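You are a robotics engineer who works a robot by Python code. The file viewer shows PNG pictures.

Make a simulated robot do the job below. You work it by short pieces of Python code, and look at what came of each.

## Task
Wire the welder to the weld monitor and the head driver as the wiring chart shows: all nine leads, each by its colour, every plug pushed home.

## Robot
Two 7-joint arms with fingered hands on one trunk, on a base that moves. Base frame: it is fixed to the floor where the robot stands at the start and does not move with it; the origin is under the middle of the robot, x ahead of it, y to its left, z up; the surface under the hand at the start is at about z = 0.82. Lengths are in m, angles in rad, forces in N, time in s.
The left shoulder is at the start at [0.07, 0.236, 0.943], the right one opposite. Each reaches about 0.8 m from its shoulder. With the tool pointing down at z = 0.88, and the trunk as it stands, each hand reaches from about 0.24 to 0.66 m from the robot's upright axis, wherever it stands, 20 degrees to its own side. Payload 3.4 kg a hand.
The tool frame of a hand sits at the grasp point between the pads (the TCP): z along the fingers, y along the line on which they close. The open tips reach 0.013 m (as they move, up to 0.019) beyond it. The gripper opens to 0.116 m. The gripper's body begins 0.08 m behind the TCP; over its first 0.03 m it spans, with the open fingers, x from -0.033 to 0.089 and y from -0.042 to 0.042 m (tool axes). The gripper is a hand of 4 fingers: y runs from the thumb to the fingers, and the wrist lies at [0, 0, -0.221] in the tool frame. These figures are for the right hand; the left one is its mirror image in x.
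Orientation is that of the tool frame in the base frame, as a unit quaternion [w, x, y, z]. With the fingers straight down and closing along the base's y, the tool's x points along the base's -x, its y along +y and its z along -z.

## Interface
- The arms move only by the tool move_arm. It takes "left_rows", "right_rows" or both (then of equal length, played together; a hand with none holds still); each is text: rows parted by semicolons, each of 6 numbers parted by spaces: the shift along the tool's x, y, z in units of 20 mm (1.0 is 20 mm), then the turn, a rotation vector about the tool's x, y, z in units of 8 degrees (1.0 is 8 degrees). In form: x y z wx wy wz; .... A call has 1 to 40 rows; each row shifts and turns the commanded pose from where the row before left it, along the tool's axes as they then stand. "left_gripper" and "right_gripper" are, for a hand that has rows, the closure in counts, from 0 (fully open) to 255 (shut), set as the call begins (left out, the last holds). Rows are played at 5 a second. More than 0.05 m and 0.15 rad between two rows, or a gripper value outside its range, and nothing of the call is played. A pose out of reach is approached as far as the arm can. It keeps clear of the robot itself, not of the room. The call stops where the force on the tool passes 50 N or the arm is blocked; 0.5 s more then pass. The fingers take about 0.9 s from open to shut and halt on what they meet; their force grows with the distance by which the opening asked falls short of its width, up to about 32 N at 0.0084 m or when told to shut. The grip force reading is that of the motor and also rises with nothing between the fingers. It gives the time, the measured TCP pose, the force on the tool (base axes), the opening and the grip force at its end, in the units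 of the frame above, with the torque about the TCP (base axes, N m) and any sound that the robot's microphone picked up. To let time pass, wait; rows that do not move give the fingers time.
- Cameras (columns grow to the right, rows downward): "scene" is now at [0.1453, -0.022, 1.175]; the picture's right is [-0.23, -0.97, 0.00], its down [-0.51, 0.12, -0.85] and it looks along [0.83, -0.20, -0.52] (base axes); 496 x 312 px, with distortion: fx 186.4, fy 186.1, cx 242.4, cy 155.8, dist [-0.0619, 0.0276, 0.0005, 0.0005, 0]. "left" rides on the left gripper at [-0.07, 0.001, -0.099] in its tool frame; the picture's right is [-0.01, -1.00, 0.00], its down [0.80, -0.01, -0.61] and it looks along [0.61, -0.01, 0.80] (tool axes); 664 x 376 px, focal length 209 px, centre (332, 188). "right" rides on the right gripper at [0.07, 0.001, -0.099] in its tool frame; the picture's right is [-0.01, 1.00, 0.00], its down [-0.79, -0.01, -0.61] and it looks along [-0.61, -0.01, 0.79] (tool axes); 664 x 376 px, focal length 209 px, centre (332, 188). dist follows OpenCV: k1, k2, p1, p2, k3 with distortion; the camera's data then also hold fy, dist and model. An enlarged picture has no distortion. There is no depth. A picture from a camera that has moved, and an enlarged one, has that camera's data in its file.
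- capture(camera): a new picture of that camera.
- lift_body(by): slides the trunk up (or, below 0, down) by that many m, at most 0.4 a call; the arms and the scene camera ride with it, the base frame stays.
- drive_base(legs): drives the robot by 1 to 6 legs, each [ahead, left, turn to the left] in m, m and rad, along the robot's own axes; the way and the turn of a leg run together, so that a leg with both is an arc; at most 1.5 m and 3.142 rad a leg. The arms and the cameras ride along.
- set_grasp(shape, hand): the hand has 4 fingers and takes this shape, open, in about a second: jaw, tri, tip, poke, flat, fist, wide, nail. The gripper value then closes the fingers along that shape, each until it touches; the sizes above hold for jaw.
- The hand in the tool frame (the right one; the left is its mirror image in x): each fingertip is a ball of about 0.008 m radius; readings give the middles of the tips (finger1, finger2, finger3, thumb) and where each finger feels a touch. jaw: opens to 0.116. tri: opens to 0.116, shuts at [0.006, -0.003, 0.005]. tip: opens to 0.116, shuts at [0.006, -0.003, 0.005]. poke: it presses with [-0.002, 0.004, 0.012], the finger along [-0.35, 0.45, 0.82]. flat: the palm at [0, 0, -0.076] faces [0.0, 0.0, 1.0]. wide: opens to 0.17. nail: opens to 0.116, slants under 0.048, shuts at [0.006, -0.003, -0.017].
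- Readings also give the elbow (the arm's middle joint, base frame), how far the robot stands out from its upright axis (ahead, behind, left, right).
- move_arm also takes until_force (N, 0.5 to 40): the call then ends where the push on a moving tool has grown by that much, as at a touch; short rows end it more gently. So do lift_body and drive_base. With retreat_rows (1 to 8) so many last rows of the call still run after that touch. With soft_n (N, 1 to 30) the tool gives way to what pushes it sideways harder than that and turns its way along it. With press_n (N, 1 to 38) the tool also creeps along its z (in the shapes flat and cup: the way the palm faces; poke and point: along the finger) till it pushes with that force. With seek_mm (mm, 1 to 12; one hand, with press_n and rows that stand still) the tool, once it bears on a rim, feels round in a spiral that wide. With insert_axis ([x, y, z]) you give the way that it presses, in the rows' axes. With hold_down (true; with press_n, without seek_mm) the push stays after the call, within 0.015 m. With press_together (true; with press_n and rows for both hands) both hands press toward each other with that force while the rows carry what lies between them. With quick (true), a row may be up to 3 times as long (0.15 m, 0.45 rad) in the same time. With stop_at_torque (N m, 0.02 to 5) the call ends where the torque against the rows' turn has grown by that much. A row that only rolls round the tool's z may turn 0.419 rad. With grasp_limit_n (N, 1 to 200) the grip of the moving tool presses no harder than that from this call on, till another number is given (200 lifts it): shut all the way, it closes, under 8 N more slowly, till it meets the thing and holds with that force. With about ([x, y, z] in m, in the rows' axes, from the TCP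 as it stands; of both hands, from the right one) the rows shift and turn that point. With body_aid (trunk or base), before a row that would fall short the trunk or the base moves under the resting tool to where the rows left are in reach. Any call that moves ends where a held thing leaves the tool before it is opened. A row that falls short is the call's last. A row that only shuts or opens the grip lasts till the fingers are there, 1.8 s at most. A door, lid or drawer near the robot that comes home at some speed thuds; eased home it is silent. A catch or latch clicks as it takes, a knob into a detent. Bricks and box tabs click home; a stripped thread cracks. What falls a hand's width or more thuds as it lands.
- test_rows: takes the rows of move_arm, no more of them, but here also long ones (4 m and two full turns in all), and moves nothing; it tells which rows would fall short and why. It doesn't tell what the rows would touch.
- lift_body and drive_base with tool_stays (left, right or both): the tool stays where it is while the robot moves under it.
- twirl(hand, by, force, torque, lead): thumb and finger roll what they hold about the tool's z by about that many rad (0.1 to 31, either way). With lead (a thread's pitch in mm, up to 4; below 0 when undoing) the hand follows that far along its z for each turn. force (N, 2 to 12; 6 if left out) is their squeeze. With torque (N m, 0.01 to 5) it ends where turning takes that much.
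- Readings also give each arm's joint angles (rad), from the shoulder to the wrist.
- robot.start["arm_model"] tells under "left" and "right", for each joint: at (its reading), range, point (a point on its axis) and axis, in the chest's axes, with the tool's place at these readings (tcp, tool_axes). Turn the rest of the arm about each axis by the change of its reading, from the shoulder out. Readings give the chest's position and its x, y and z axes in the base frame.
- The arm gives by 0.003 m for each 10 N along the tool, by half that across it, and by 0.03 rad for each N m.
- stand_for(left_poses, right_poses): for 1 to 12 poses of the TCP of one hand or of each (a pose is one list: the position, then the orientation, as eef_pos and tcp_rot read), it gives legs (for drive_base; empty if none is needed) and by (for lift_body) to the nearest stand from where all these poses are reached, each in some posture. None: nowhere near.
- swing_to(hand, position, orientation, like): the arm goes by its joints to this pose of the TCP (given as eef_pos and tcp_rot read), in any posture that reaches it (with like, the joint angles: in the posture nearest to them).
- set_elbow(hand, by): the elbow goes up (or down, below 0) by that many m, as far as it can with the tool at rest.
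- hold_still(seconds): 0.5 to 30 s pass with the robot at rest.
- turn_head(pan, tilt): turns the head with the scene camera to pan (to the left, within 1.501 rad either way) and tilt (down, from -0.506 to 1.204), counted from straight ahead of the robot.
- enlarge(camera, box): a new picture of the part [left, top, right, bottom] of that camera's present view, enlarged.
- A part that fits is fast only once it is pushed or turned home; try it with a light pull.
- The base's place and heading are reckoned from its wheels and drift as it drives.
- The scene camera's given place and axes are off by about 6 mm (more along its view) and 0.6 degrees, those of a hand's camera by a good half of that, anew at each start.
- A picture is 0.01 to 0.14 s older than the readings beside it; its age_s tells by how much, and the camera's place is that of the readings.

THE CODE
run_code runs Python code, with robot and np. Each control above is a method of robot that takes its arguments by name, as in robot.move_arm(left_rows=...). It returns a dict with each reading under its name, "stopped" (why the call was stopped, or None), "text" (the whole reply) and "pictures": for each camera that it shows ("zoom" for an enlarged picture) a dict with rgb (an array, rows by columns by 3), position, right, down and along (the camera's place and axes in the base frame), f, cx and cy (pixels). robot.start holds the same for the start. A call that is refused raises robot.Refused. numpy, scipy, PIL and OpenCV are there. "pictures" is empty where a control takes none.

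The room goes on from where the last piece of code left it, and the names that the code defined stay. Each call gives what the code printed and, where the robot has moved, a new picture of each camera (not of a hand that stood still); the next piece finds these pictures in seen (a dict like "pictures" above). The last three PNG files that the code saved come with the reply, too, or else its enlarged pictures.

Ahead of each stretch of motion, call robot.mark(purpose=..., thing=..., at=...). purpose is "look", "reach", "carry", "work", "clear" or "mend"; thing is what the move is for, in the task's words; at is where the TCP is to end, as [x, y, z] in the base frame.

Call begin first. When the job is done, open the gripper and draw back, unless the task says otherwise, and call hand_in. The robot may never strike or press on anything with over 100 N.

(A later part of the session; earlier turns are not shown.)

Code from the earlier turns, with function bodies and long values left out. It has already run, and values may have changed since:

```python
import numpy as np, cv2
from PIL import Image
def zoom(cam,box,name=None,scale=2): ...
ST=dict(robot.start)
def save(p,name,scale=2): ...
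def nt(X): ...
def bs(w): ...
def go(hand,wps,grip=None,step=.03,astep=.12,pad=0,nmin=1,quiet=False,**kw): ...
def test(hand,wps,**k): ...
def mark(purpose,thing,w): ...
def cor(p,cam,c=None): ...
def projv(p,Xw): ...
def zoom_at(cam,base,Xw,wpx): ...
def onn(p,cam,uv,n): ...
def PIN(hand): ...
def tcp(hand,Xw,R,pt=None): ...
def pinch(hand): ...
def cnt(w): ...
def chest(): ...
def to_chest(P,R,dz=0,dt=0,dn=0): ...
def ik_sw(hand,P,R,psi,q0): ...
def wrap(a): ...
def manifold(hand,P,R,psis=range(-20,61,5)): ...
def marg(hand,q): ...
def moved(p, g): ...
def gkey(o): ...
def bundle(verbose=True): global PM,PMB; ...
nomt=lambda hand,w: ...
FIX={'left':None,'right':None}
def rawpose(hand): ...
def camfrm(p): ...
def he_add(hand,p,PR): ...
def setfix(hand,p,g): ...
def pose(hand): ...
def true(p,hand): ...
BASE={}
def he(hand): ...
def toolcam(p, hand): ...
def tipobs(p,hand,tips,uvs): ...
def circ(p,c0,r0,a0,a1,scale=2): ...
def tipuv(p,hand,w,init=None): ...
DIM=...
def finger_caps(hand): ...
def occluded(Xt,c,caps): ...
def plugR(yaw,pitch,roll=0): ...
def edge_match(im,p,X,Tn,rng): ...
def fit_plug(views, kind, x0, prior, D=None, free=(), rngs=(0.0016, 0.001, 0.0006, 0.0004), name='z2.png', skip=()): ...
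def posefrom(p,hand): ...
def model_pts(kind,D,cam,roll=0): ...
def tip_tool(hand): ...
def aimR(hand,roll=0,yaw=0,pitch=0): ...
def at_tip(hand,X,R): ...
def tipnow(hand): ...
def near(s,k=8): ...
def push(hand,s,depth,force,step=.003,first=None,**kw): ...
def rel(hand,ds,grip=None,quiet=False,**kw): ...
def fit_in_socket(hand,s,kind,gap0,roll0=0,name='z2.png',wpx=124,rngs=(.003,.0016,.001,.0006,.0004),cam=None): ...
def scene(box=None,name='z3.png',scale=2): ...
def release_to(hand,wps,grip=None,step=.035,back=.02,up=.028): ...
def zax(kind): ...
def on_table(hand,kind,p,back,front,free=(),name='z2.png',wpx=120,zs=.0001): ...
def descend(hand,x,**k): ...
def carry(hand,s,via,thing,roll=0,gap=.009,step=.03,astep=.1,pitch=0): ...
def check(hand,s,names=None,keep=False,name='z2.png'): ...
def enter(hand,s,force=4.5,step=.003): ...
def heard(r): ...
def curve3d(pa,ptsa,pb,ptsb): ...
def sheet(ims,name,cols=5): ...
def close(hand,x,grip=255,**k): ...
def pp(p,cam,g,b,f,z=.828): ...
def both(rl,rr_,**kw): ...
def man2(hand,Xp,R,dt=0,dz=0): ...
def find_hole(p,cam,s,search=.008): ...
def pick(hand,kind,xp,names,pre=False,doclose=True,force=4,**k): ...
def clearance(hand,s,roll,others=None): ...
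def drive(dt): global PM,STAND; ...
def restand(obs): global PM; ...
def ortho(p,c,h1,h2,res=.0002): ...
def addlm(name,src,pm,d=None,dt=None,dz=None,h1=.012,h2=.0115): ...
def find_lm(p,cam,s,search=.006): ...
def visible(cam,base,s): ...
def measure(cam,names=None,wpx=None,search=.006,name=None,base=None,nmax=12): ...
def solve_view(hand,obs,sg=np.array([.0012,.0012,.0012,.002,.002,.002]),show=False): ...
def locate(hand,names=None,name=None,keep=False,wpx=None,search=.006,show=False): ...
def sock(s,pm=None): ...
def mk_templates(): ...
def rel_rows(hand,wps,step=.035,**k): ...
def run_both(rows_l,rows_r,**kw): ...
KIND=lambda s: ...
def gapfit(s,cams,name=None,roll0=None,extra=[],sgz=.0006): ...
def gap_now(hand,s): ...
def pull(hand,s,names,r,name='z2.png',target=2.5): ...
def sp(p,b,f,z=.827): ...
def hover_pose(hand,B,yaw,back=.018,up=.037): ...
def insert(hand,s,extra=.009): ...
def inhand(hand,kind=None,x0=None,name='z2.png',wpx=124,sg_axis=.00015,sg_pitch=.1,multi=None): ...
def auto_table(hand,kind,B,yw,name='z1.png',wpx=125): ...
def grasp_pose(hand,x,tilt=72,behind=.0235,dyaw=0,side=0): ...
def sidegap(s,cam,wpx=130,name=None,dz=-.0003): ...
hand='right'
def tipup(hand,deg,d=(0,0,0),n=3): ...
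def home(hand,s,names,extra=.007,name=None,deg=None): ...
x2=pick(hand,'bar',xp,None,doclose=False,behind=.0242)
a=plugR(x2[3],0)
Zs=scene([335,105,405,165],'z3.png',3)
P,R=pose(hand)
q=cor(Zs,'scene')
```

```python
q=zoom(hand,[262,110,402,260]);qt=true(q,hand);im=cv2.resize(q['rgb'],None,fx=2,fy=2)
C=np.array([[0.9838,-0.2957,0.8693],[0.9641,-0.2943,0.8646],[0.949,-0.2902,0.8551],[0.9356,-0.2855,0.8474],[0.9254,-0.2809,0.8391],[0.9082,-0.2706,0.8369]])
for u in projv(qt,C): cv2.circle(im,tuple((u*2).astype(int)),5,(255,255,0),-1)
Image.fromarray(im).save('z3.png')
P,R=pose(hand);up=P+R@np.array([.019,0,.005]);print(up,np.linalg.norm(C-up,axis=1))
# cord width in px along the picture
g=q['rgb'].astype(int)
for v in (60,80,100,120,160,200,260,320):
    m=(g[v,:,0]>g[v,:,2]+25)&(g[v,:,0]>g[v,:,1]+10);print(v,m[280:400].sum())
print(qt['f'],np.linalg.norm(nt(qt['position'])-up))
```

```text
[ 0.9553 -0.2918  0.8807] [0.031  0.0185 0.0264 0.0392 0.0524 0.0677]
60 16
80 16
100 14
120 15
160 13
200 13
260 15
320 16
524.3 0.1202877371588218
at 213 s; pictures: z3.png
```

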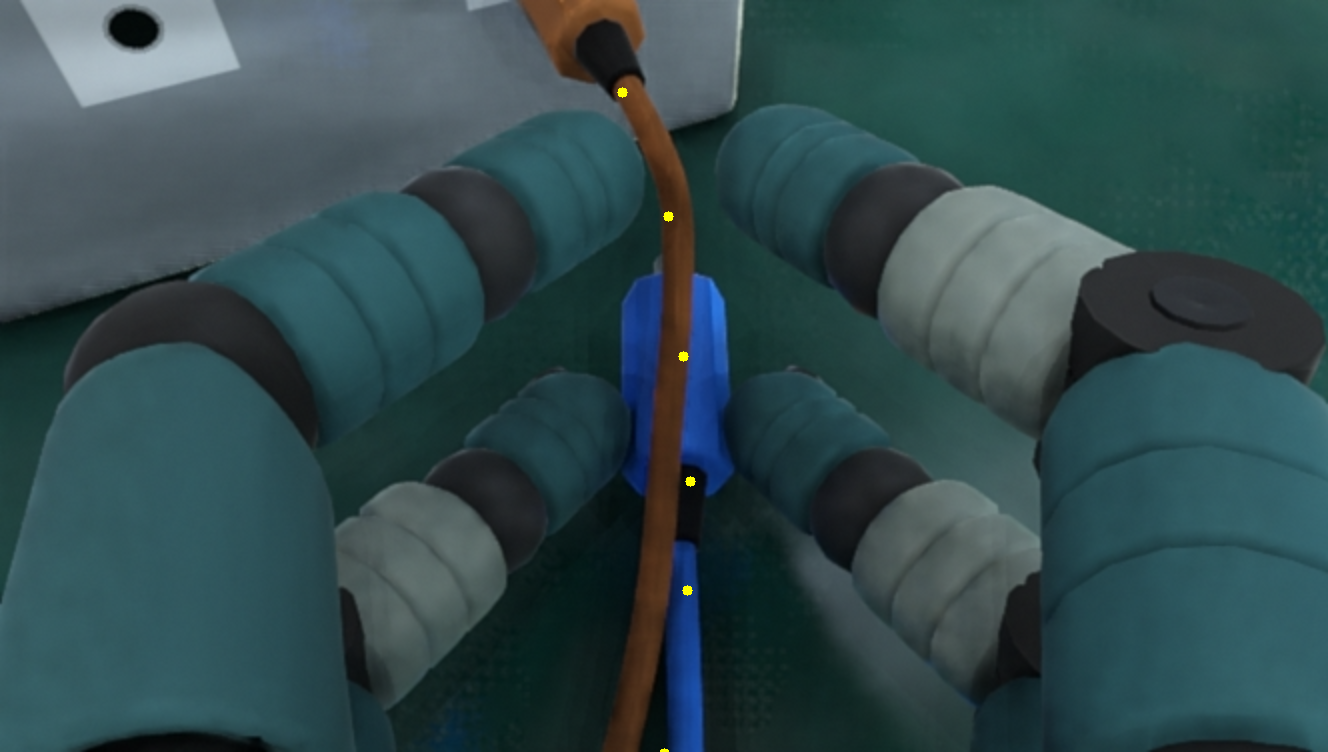

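```python
q=zoom(hand,[295,110,365,180],'z3.png');g=q['rgb'].astype(float);qt=true(q,hand)
for v in range(30,376,25):
    d=g[v,:,0]-g[v,:,1];m=np.clip((d+8)/20,0,1)[250:420];xs=np.arange(250,420);print(v,round(m.sum(),1),round((m*xs).sum()/m.sum(),1))
print(qt['f'],(bs(up)-qt['position'])@qt['along'],[(bs(c)-qt['position'])@qt['along'] for c in C[:3]])
```

```text
30 46.4 289.5
55 25.5 283.5
80 38.0 280.6
105 39.8 308.2
130 37.0 322.9
155 37.0 334.7
180 34.5 345.4
205 32.8 352.6
230 32.8 356.5
255 33.4 357.4
280 33.7 357.3
305 33.3 356.8
330 33.0 356.0
355 33.2 354.6
1123.4 0.11778528337524374 [np.float64(0.1430443684699075), np.float64(0.1362054629437427), np.float64(0.13515265841618118)]
at 213 s; pictures: z3.png
```

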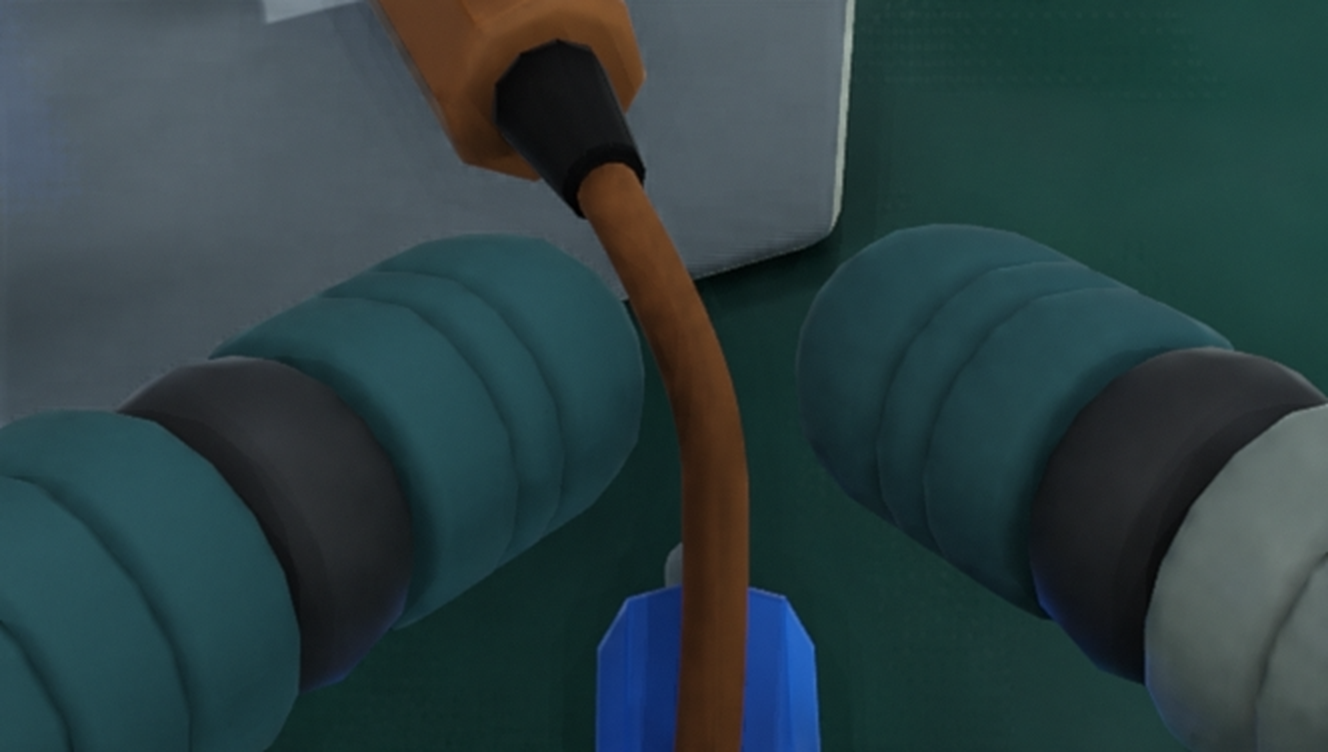

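```python
s='G';S=sock(s)
mark('carry','blue lead to socket G',at_tip(hand,S-[.009,0,0],aimR(hand)))
r=rel(hand,[(0,0,.001)]*3,grip=255);locate(hand);inhand(hand,name='z1.png');print(clearance(hand,s,0));t0=tipnow(hand)
r=carry(hand,s,[t0+[-.001,.012,.004],[.978,-.258,.858],S+[-.026,-.002,0]],'blue lead to socket G',step=.018)
check(hand,s,keep=True);save(BASE[hand],'z3.png',2)
```

```text
right P [ 0.9454 -0.2893  0.8675] tilt/yaw/roll [ 71.98 -22.44  -0.06] F [-0.3  0.2 -0.6] w 0.004 gf 32.0 elb [ 0.49 -0.37  0.92] t 213.9
['right_touch: [-, [-0.0193, 0.0071, 0.0038], [-0.0191, -0.0072, 0.0042], -]', "right joints allow a turn about the tool's z of: [3.491, -3.142]"]
right used K J lH G lF F | bad lG
  view err [-2.4  0.8 -0.3] [-0.09 -0.   -0.07] res 0.6 pinch [ 0.9444 -0.2874  0.8481] [ 72.23 -22.41  -0.15]
held: yaw/pitch/roll [-22.4   0.3   7.7] pinch behind front 23.0 tip [ 0.9739 -0.2995  0.8469] in tool [-10.3  -0.1  35.8] size 7.63 (52, 64)
{'H': np.float64(11.2)}
8 rows: every row is in reach
right fingertips at the last pose, as now bent (base frame): [[0.869, -0.538, 0.907], [0.856, -0.542, 0.871], [0.863, -0.519, 0.871], [0.87, -0.529, 0.907]]
right P [ 0.9832 -0.239   0.8907] tilt/yaw/roll [71.6   0.51  0.2 ] F [-1.6 -0.4 -0.2] w 0.0041 gf 31.9 elb [ 0.5  -0.37  0.93] t 216.1
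['right_touch: [-, [-0.0189, 0.0076, 0.0037], [-0.0187, -0.0068, 0.0038], -]', "right joints allow a turn about the tool's z of: [4.538, -2.967]"]
[1.777, 1.045, -1.653, 1.566, -2.354, 0.661, -0.62]
right used lK lJ K J lH lF l5 | bad 
  view err [-1.9  0.4 -0.4] [-0.09 -0.01 -0.03] res 1.1 pinch [ 0.9817 -0.2363  0.8706] [71.89  0.32  0.14]
held: yaw/pitch/roll [ 0.7  0.1 -0. ] pinch behind front 22.6 tip [ 1.0133 -0.2359  0.8693] in tool [-10.4  -0.2  35.4] size 7.43 (65, 69)
tip - socket [-9.9 -0.2 -0.4]
at 216 s; pictures: scene, right, z1.png, z2.png, z3.png
```

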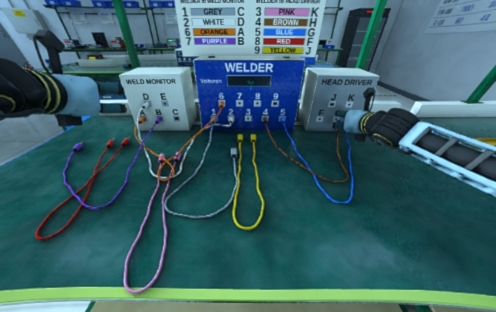

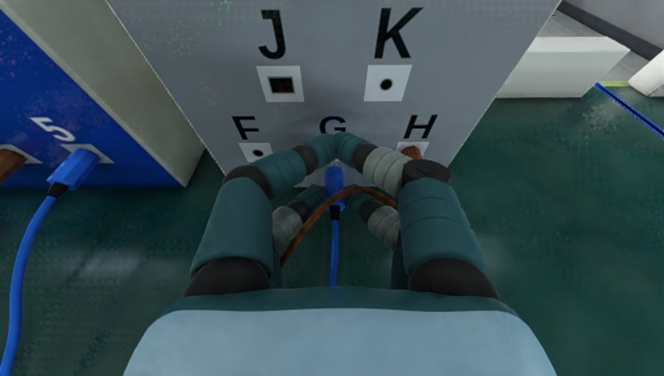

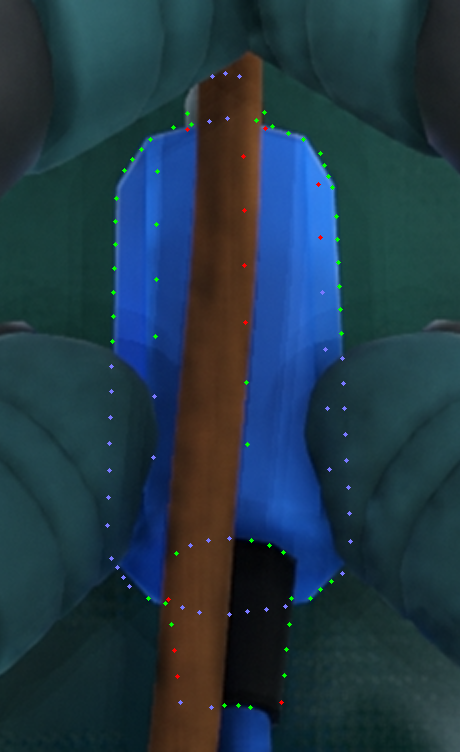

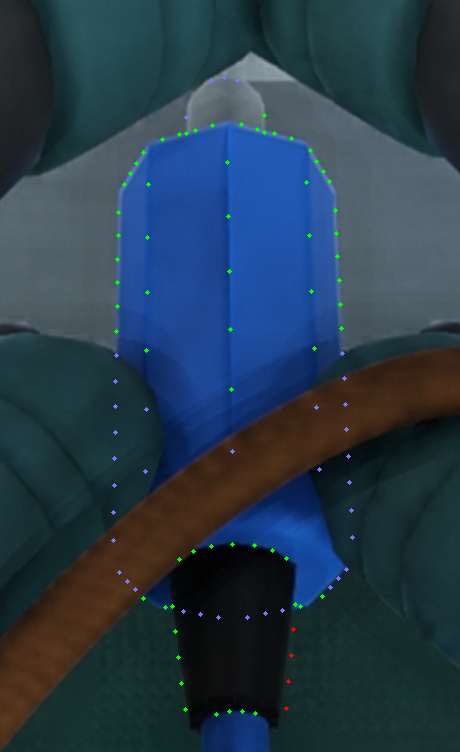

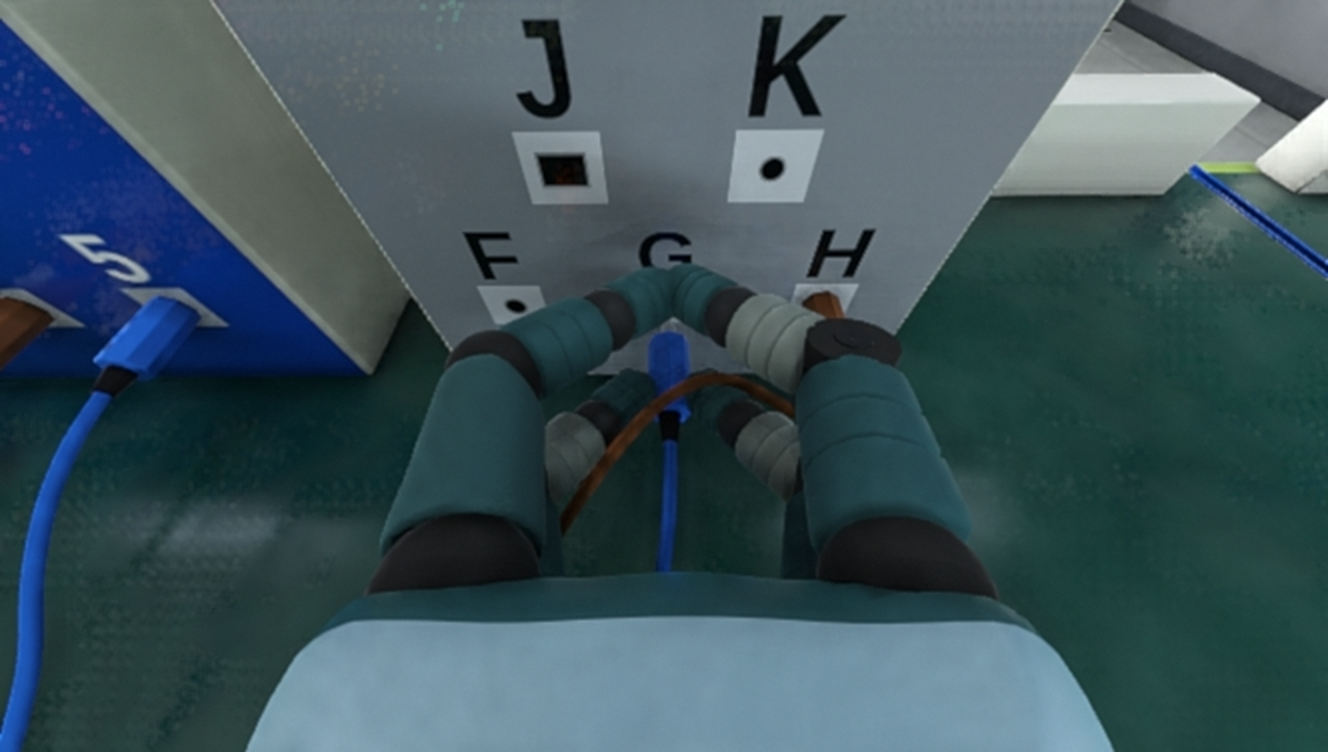

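```python
ok=insert(hand,s);print(ok);save(robot.capture(camera=hand)['pictures'][hand],'z3.png',2)
```

```text
right P [ 0.9969 -0.2373  0.8894] tilt/yaw/roll [71.6   0.51  0.2 ] F [-0.2  0.9 -1.1] w 0.0042 gf 31.4 elb [ 0.51 -0.36  0.93] t 218.1
STOPPED stopped in row 8 (right hand): the force on the tool changed by as much as was asked; the commanded pose now lies on the row's line, as far along as the tool got
['right_touch: [-, [-0.0185, 0.0067, 0.0043], [-0.0186, -0.0077, 0.004], -]', "right joints allow a turn about the tool's z of: [4.538, -2.967]", "stopped in row 8 (right hand): the force on the tool changed by as much as was asked; the commanded pose now lies on the row's line, as far along as the tool got"]
depth by reading 3.8 of 9.0
right used lK lJ K J l5 | bad 
  view err [-1.7  1.4 -1.3] [-0.11 -0.02 -0.11] res 1.4 pinch [ 0.9949 -0.2361  0.8702] [71.81  0.31  0.14]
held: yaw/pitch/roll [0.7 1.8 0.7] pinch behind front 22.7 tip [ 1.0266 -0.2357  0.8699] in tool [-9.4 -0.2 35.2] size 7.46 (57, 64)
tip - socket [3.4 0.  0.1]
right P [ 1.0035 -0.2358  0.8913] tilt/yaw/roll [73.17  0.22  0.24] F [-17.1  -0.7   2.1] w 0.0044 gf 32.3 elb [ 0.51 -0.36  0.93] t 219.9
tip clearance 3.9, tilt up 1.7 ['heard: snap'] mean F [-18.6   0.    2. ] torque [-0.04  0.35 -0.04]
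right used lK lJ K J l5 | bad G
  view err [-1.1  0.4 -0.7] [-0.06 -0.03 -0.13] res 1.0 pinch [ 1.0015 -0.2359  0.8711] [73.22  0.1   0.25]
held: yaw/pitch/roll [0.5 0.2 0.4] pinch behind front 21.4 tip [ 1.0319 -0.2356  0.8699] in tool [-11.4  -0.2  34.4] size 7.48 (58, 65)
tip - socket [8.7 0.1 0.2]
gap under load 0.11
pull F [-0.4 -1.1  1.5] []
right used lK lJ K J l5 | bad G
  view err [-1.7  0.4  0.5] [-0.1  -0.03 -0.06] res 1.1 pinch [ 1.0005 -0.2358  0.8711] [73.7   0.18  0.16]
held: yaw/pitch/roll [0.2 0.6 0.4] pinch behind front 22.4 tip [ 1.0319 -0.2356  0.8701] in tool [-11.1  -0.   35.4] size 7.46 (55, 62)
depth after pull [8.7 0.1 0.4] gap 0.05
True
at 221 s; pictures: scene, right, z1.png, z2.png, z3.png
```

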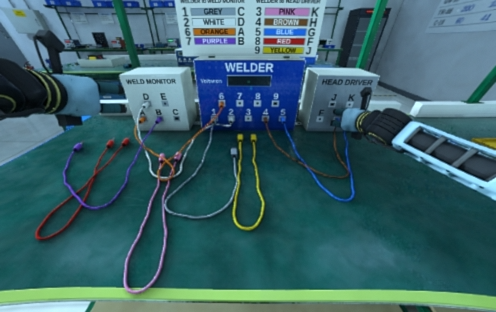

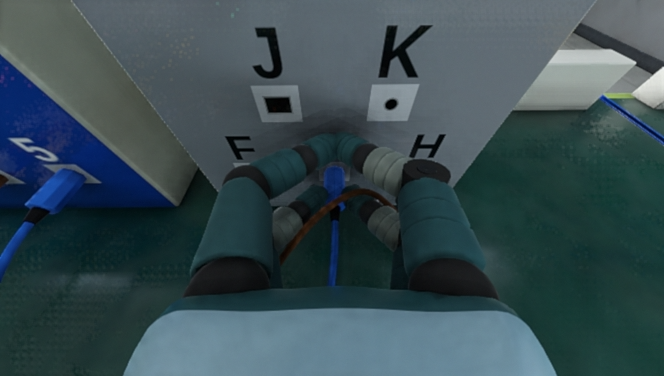

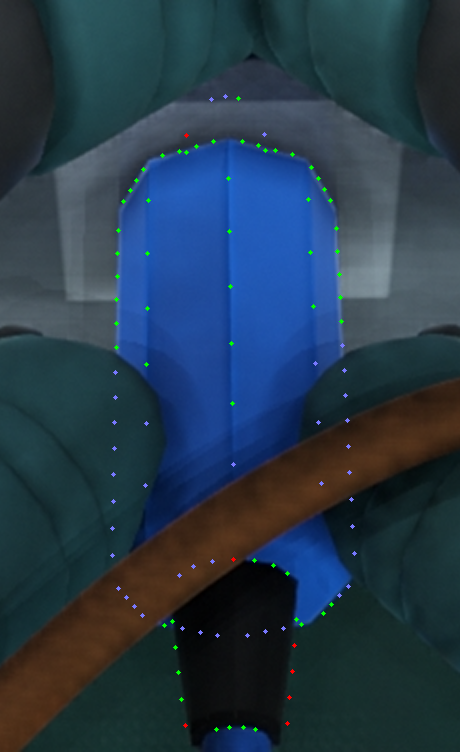

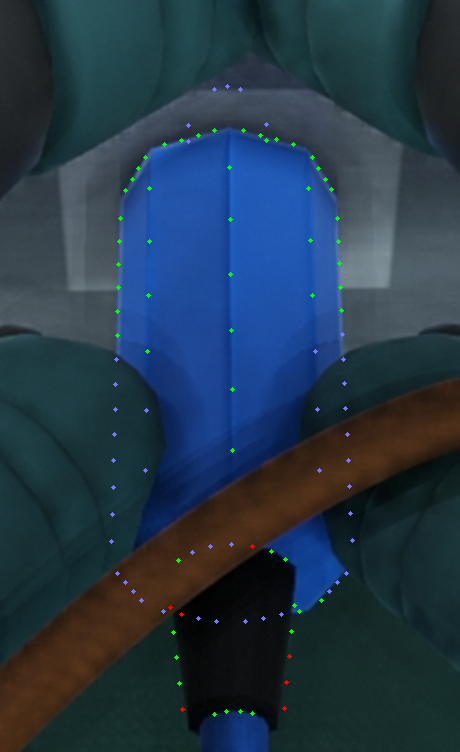

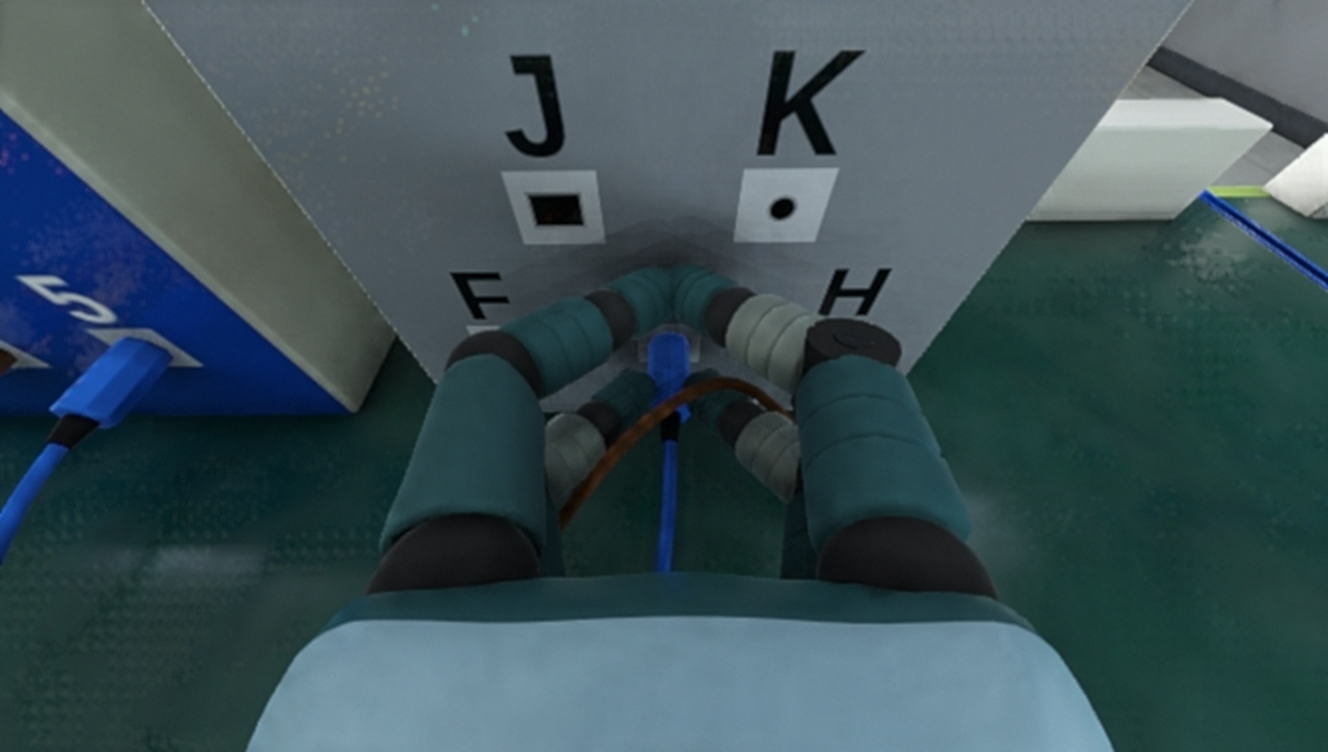

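```python
r=rel(hand,[(-.0013,0,.0003),(0,0,0),(0,0,0)],quiet=True);Fp=nt(r[hand+'_mean force']);print(Fp.round(1),heard(r))
check(hand,s,name=None);g=gap_now(hand,s);print('gap',g)
def pull(hand,s,names,r,name='z2.png',target=3.0):
    Fv=nt(r[hand+'_mean force']);F=-Fv[0];d=(F+target)*.00052;dz=(F+target)*.00008+np.clip(Fv[2],-4,4)*.0003
    r=rel(hand,[(-d/2,0,dz/2)]*2+[(0,0,0)]*2,quiet=True);Fp=nt(r[hand+'_mean force']);print('pull F',Fp.round(1),heard(r))
    if Fp[0]<.8:
        r=rel(hand,[(-(2.8-Fp[0])*.00035,0,0)]+[(0,0,0)]*2,quiet=True);print('pull F',nt(r[hand+'_mean force']).round(1),heard(r))
    locate(hand,names,name=None);inhand(hand,name=name);print('depth after pull',((tipnow(hand)-sock(s))*1000).round(1),'gap %.2f'%gap_now(hand,s));return r
if g<.8:
    P0,R0=pose(hand);mark('clear','blue plug in socket G',P0+[-.085,0,.008])
    r=release_to(hand,[(P0+[-.085,-.004,.008],R0,.022)],back=.025,up=.001,grip=cnt(.027))
    locate(hand);save(BASE[hand],'z2.png',2);Zs=scene([300,100,400,200],'z3.png')
```

```text
[ 5.  -0.   0.2] []
right used lK lJ K J l5 | bad 
  view err [-2.   0.8 -0.5] [-0.03 -0.02 -0.08] res 1.1 pinch [ 1.     -0.2359  0.871 ] [73.83  0.18  0.2 ]
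held: yaw/pitch/roll [0.4 0.9 0.4] pinch behind front 22.6 tip [ 1.0316 -0.2356  0.8702] in tool [-11.   -0.2  35.6] size 7.46 (56, 63)
tip - socket [8.4 0.1 0.5]
gap 0.30566963989553386
right P [ 0.9142 -0.2413  0.899 ] tilt/yaw/roll [73.75  0.31  0.26] F [ 0.8 -0.7  0.2] w 0.0276 gf 0.0 elb [ 0.44 -0.4   0.92] t 223.6
["right joints allow a turn about the tool's z of: [3.665, -2.618]"]
[1.751, 1.279, -1.576, 1.906, -2.445, 0.763, -0.539]
right used K J lG lH lF F l5 9 l4 3 | bad lK lJ
  view err [-1.3  2.  -0.6] [-0.11 -0.06 -0.17] res 1.2 pinch [ 0.9125 -0.2398  0.8802] [73.85  0.14  0.13]
at 224 s; pictures: scene, right, z2.png, z3.png
```

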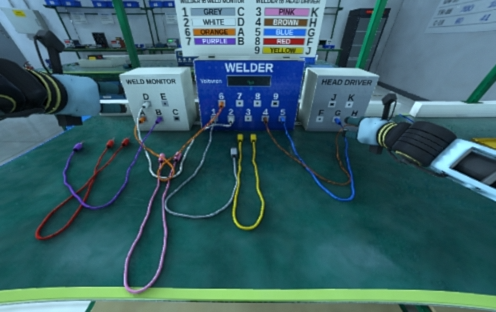

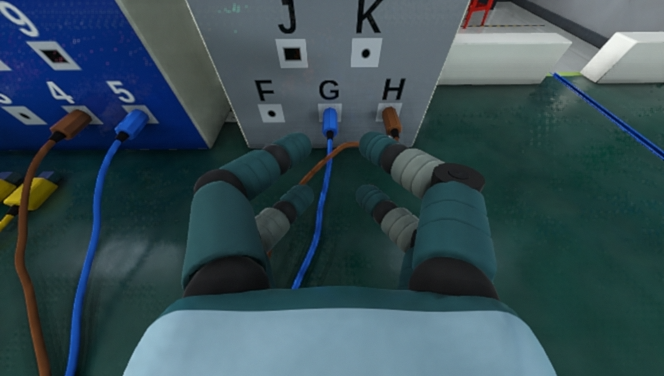

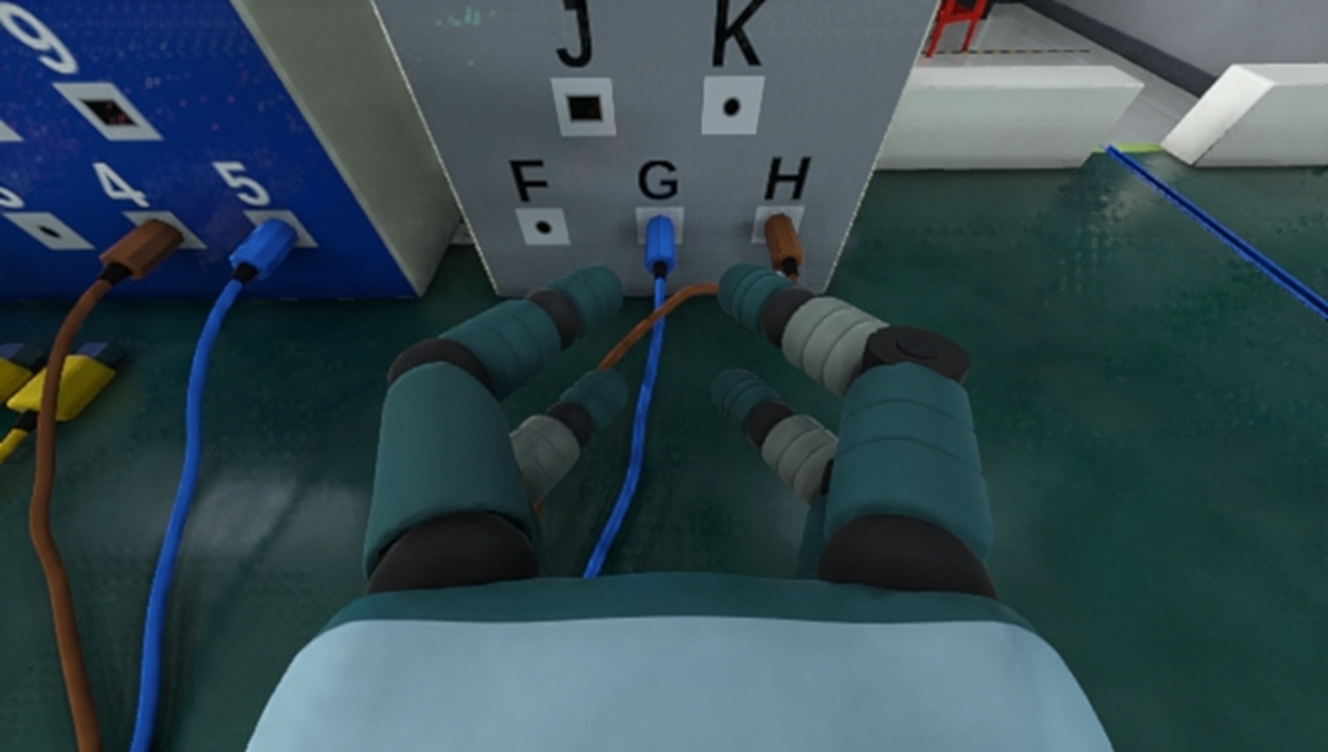

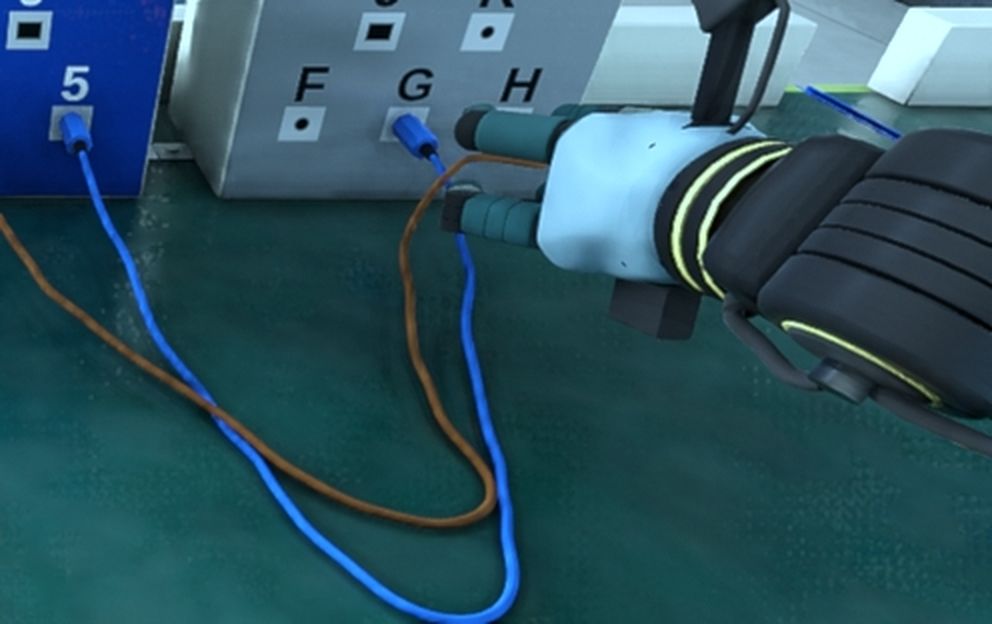

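```python
print(DIM)
B=np.array([.937,.063]);P,R=hover_pose(hand,B,2,back=.018,up=.045)
mark('reach','yellow lead, first plug',P)
wps=[(np.array([.912,-.17,.915]),R),(P+[-.002,-.05,.016],R),(P,R,.02)]
test(hand,wps,step=.035);r=go(hand,wps,step=.035,grip=cnt(.027))
locate(hand)
xp,q=auto_table(hand,'usb',B,2)
save(BASE[hand],'z2.png',2)
sheet([sidegap(k,hand) for k in '45'],'z3.png')
```

```text
{'jack': {'r': np.float64(0.0076394786788593514), 'L': np.float64(0.030205611608696788), 'pr': np.float64(0.003062053793207732), 'pl': np.float64(0.029852050091708566), 'b0': np.float64(0.003872036519382297), 'b1': np.float64(0.0028853142359705924), 'bl': np.float64(0.010105237220569111), 'Ls': np.float64(0.029358854646278812)}, 'bar': {'r': 0.0076, 'L': np.float64(0.030205611608696788), 'pr': 0.00275, 'pl': 0.009, 'b0': np.float64(0.003872036519382297), 'b1': np.float64(0.0028853142359705924), 'bl': np.float64(0.010105237220569111), 'Ls': np.float64(0.029358854646278812)}, 'usb': {'hw': np.float64(0.007932524906559013), 'hh': np.float64(0.007399847544175648), 'L': np.float64(0.029048624954182572), 'pw': np.float64(0.005883596808528372), 'ph': 0.004, 'pl': np.float64(0.012027998708170385), 'b0': np.float64(0.0038737942727682696), 'b1': np.float64(0.002810430158175504), 'bl': np.float64(0.010196373062440764), 'Ls': np.float64(0.028358314815922013)}}
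11 rows: every row is in reach
right fingertips at the last pose, as now bent (base frame): [[0.896, -0.251, 0.909], [0.885, -0.249, 0.872], [0.897, -0.206, 0.872], [0.907, -0.21, 0.908]]
right P [0.919  0.0612 0.8923] tilt/yaw/roll [71.66  2.19  0.15] F [-0.5  0.3  0.7] w 0.0276 gf 0.1 elb [ 0.6  -0.23  0.95] t 227.0
["right joints allow a turn about the tool's z of: [3.316, -3.491]"]
right used 8 7 9 l3 l4 3 l2 l5 lF F lC C | bad l1
  view err [-0.4  1.4  0.2] [-0.15 -0.04 -0.17] res 0.9 pinch [0.9175 0.0623 0.8733] [71.72  2.    0.04]
plug front [0.9672 0.0621 0.8269] yaw/pitch/roll [0.8 0.  0. ] (95, 95)
4 right gap -0.20 off [-0.  0.] y/p/r [ 0.  -0.9  8. ] size 7.50 (80, 81)
5 right gap -0.11 off [-0.  0.] y/p/r [-0.2  0.1  2.3] size 7.51 (93, 94)
at 227 s; pictures: scene, right, z1.png, z2.png, z3.png
```

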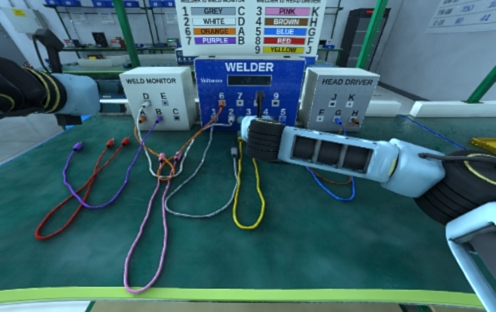

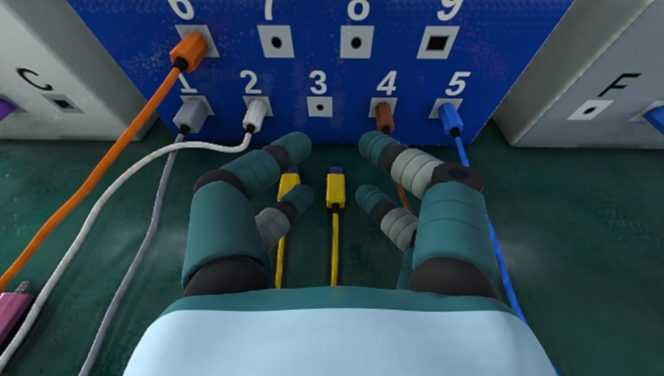

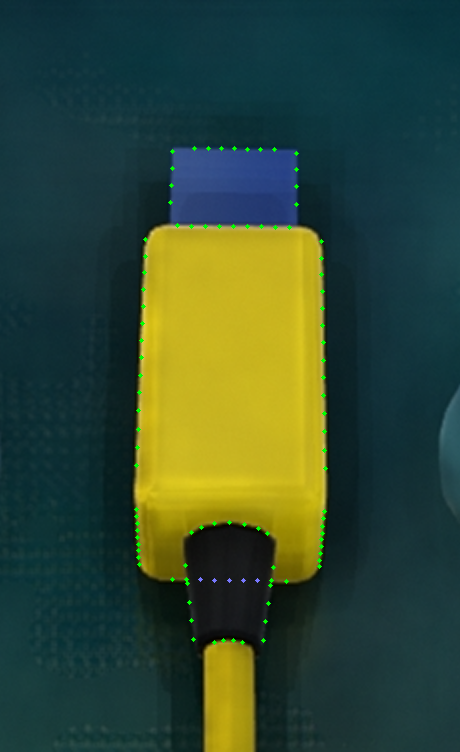

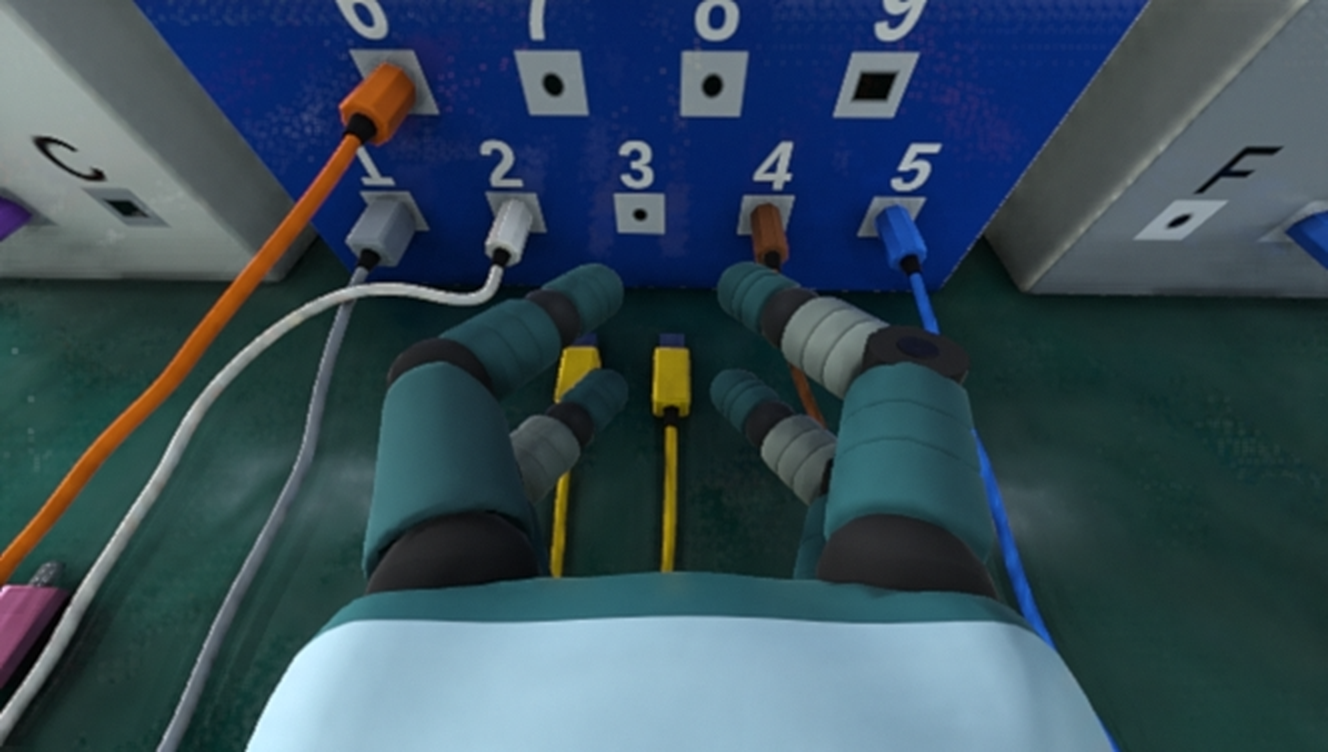

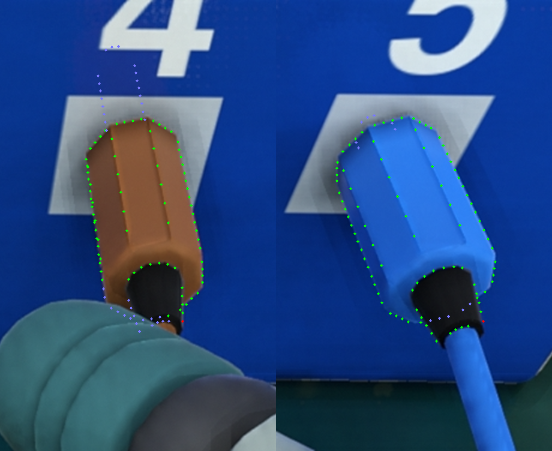

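```python
ims=[]
for k,cam in (('9','right'),('C','left')):
    if cam=='left': locate('left')
    q=true(zoom_at(cam,moved(BASE[cam],FIX[cam]['g']),sock(k),110),cam);ims.append(ortho(q,sock(k),.015,.015,.0001))
sc=robot.capture(camera='scene')['pictures']['scene']
for k in 'JC':
    q=cor(zoom_at('scene',sc,sock(k),80),'scene');ims.append(ortho(q,sock(k),.015,.015,.0001))
Image.fromarray(np.hstack(ims)).save('z1.png')
q=zoom_at('left',moved(BASE['left'],FIX['left']['g']),np.array([.955,.085,.827]),110);save(q,'z2.png',2)
```

```text
left used M3 M4 M2 M5 M1 lE lD E V1 lB lC lA | bad 
  view err [-0.3  1.1  0.8] [ 0.02  0.06 -0.06] res 1.1 pinch [0.7998 0.3897 0.9876] [67.91  0.59  0.14]
at 227 s; pictures: z1.png, z2.png
```

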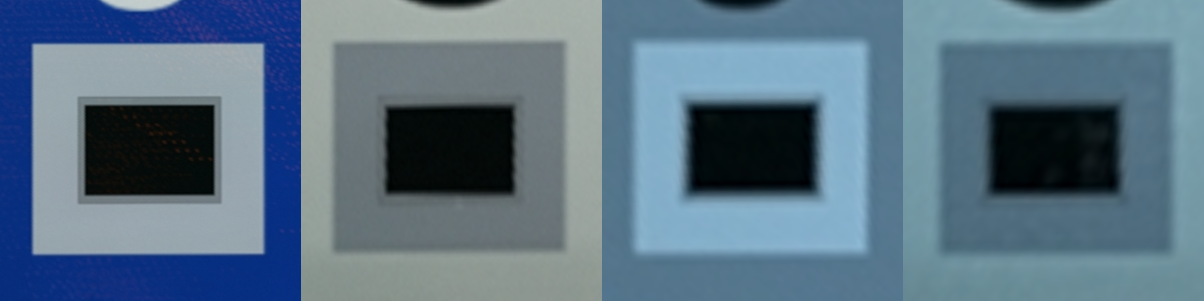

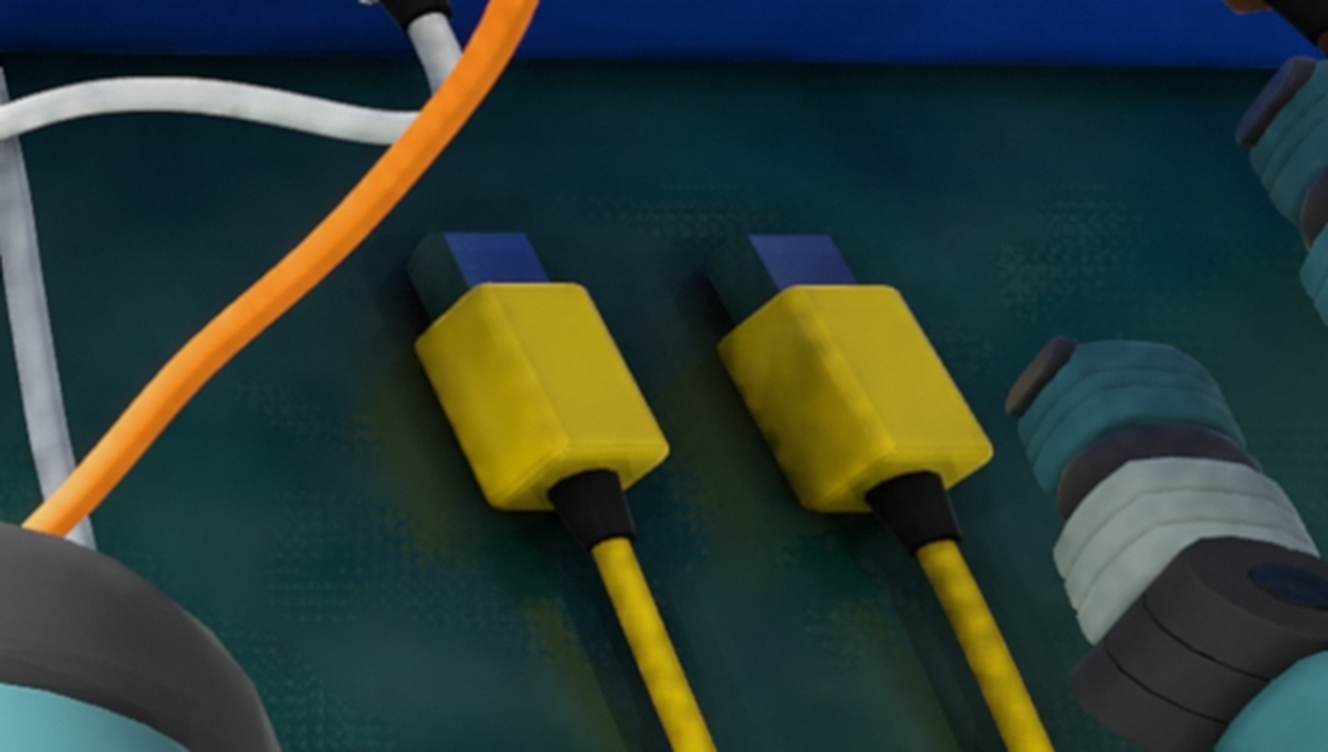

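```python
mark('reach','yellow lead, first plug',tcp(hand,*grasp_pose(hand,xp)))
x2=pick(hand,'usb',xp,None,side=-.0015,behind=.0232)
save(BASE[hand],'z3.png',2)
```

```text
right P [0.9457 0.0596 0.8475] tilt/yaw/roll [71.99  1.14 -0.05] F [0.2 0.5 1.6] w 0.0276 gf 0.0 elb [ 0.6  -0.22  0.93] t 229.7
["right joints allow a turn about the tool's z of: [3.316, -3.491]"]
right used l3 l4 3 l2 l5 l1 | bad 
  view err [-0.7  0.3  0.3] [-0.01 -0.02 -0.02] res 0.9 pinch [0.9438 0.0599 0.8277] [72.05  1.03 -0.06]
pinch error [-0.3 -0.4 -0.2] [1.702, 0.38, -1.669, 1.587, -2.707, 1.192, -0.07]
plug moved [-0.3 -0.   0.4] 0.1 (95, 95)
right P [0.9451 0.0607 0.8462] tilt/yaw/roll [71.97  1.21  0.04] F [-1.3 -0.2 -0.9] w 0.0051 gf 32.9 elb [ 0.6  -0.22  0.93] t 231.6
['right_touch: [-, [-0.0186, 0.0087, 0.0039], [-0.0187, -0.0076, 0.0044], -]'] [[0.0189, 0.0043, 0.0041], [-0.0181, 0.0125, 0.0038], [-0.0187, -0.0112, 0.004], [0.0185, -0.0043, 0.0017]]
right used l3 l4 3 l2 l5 l1 | bad 
  view err [-0.8  1.3 -0.2] [-0.03 -0.   -0.06] res 0.6 pinch [0.9438 0.0617 0.8277] [72.15  1.05 -0.06]
held: yaw/pitch/roll [ 1.  -0.4  0. ] pinch behind front 22.2 tip [0.978  0.0614 0.8271] in tool [-9.1  0.8 37.7] size 7.95 (51, 51)
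at 232 s; pictures: scene, right, z1.png, z2.png, z3.png
```

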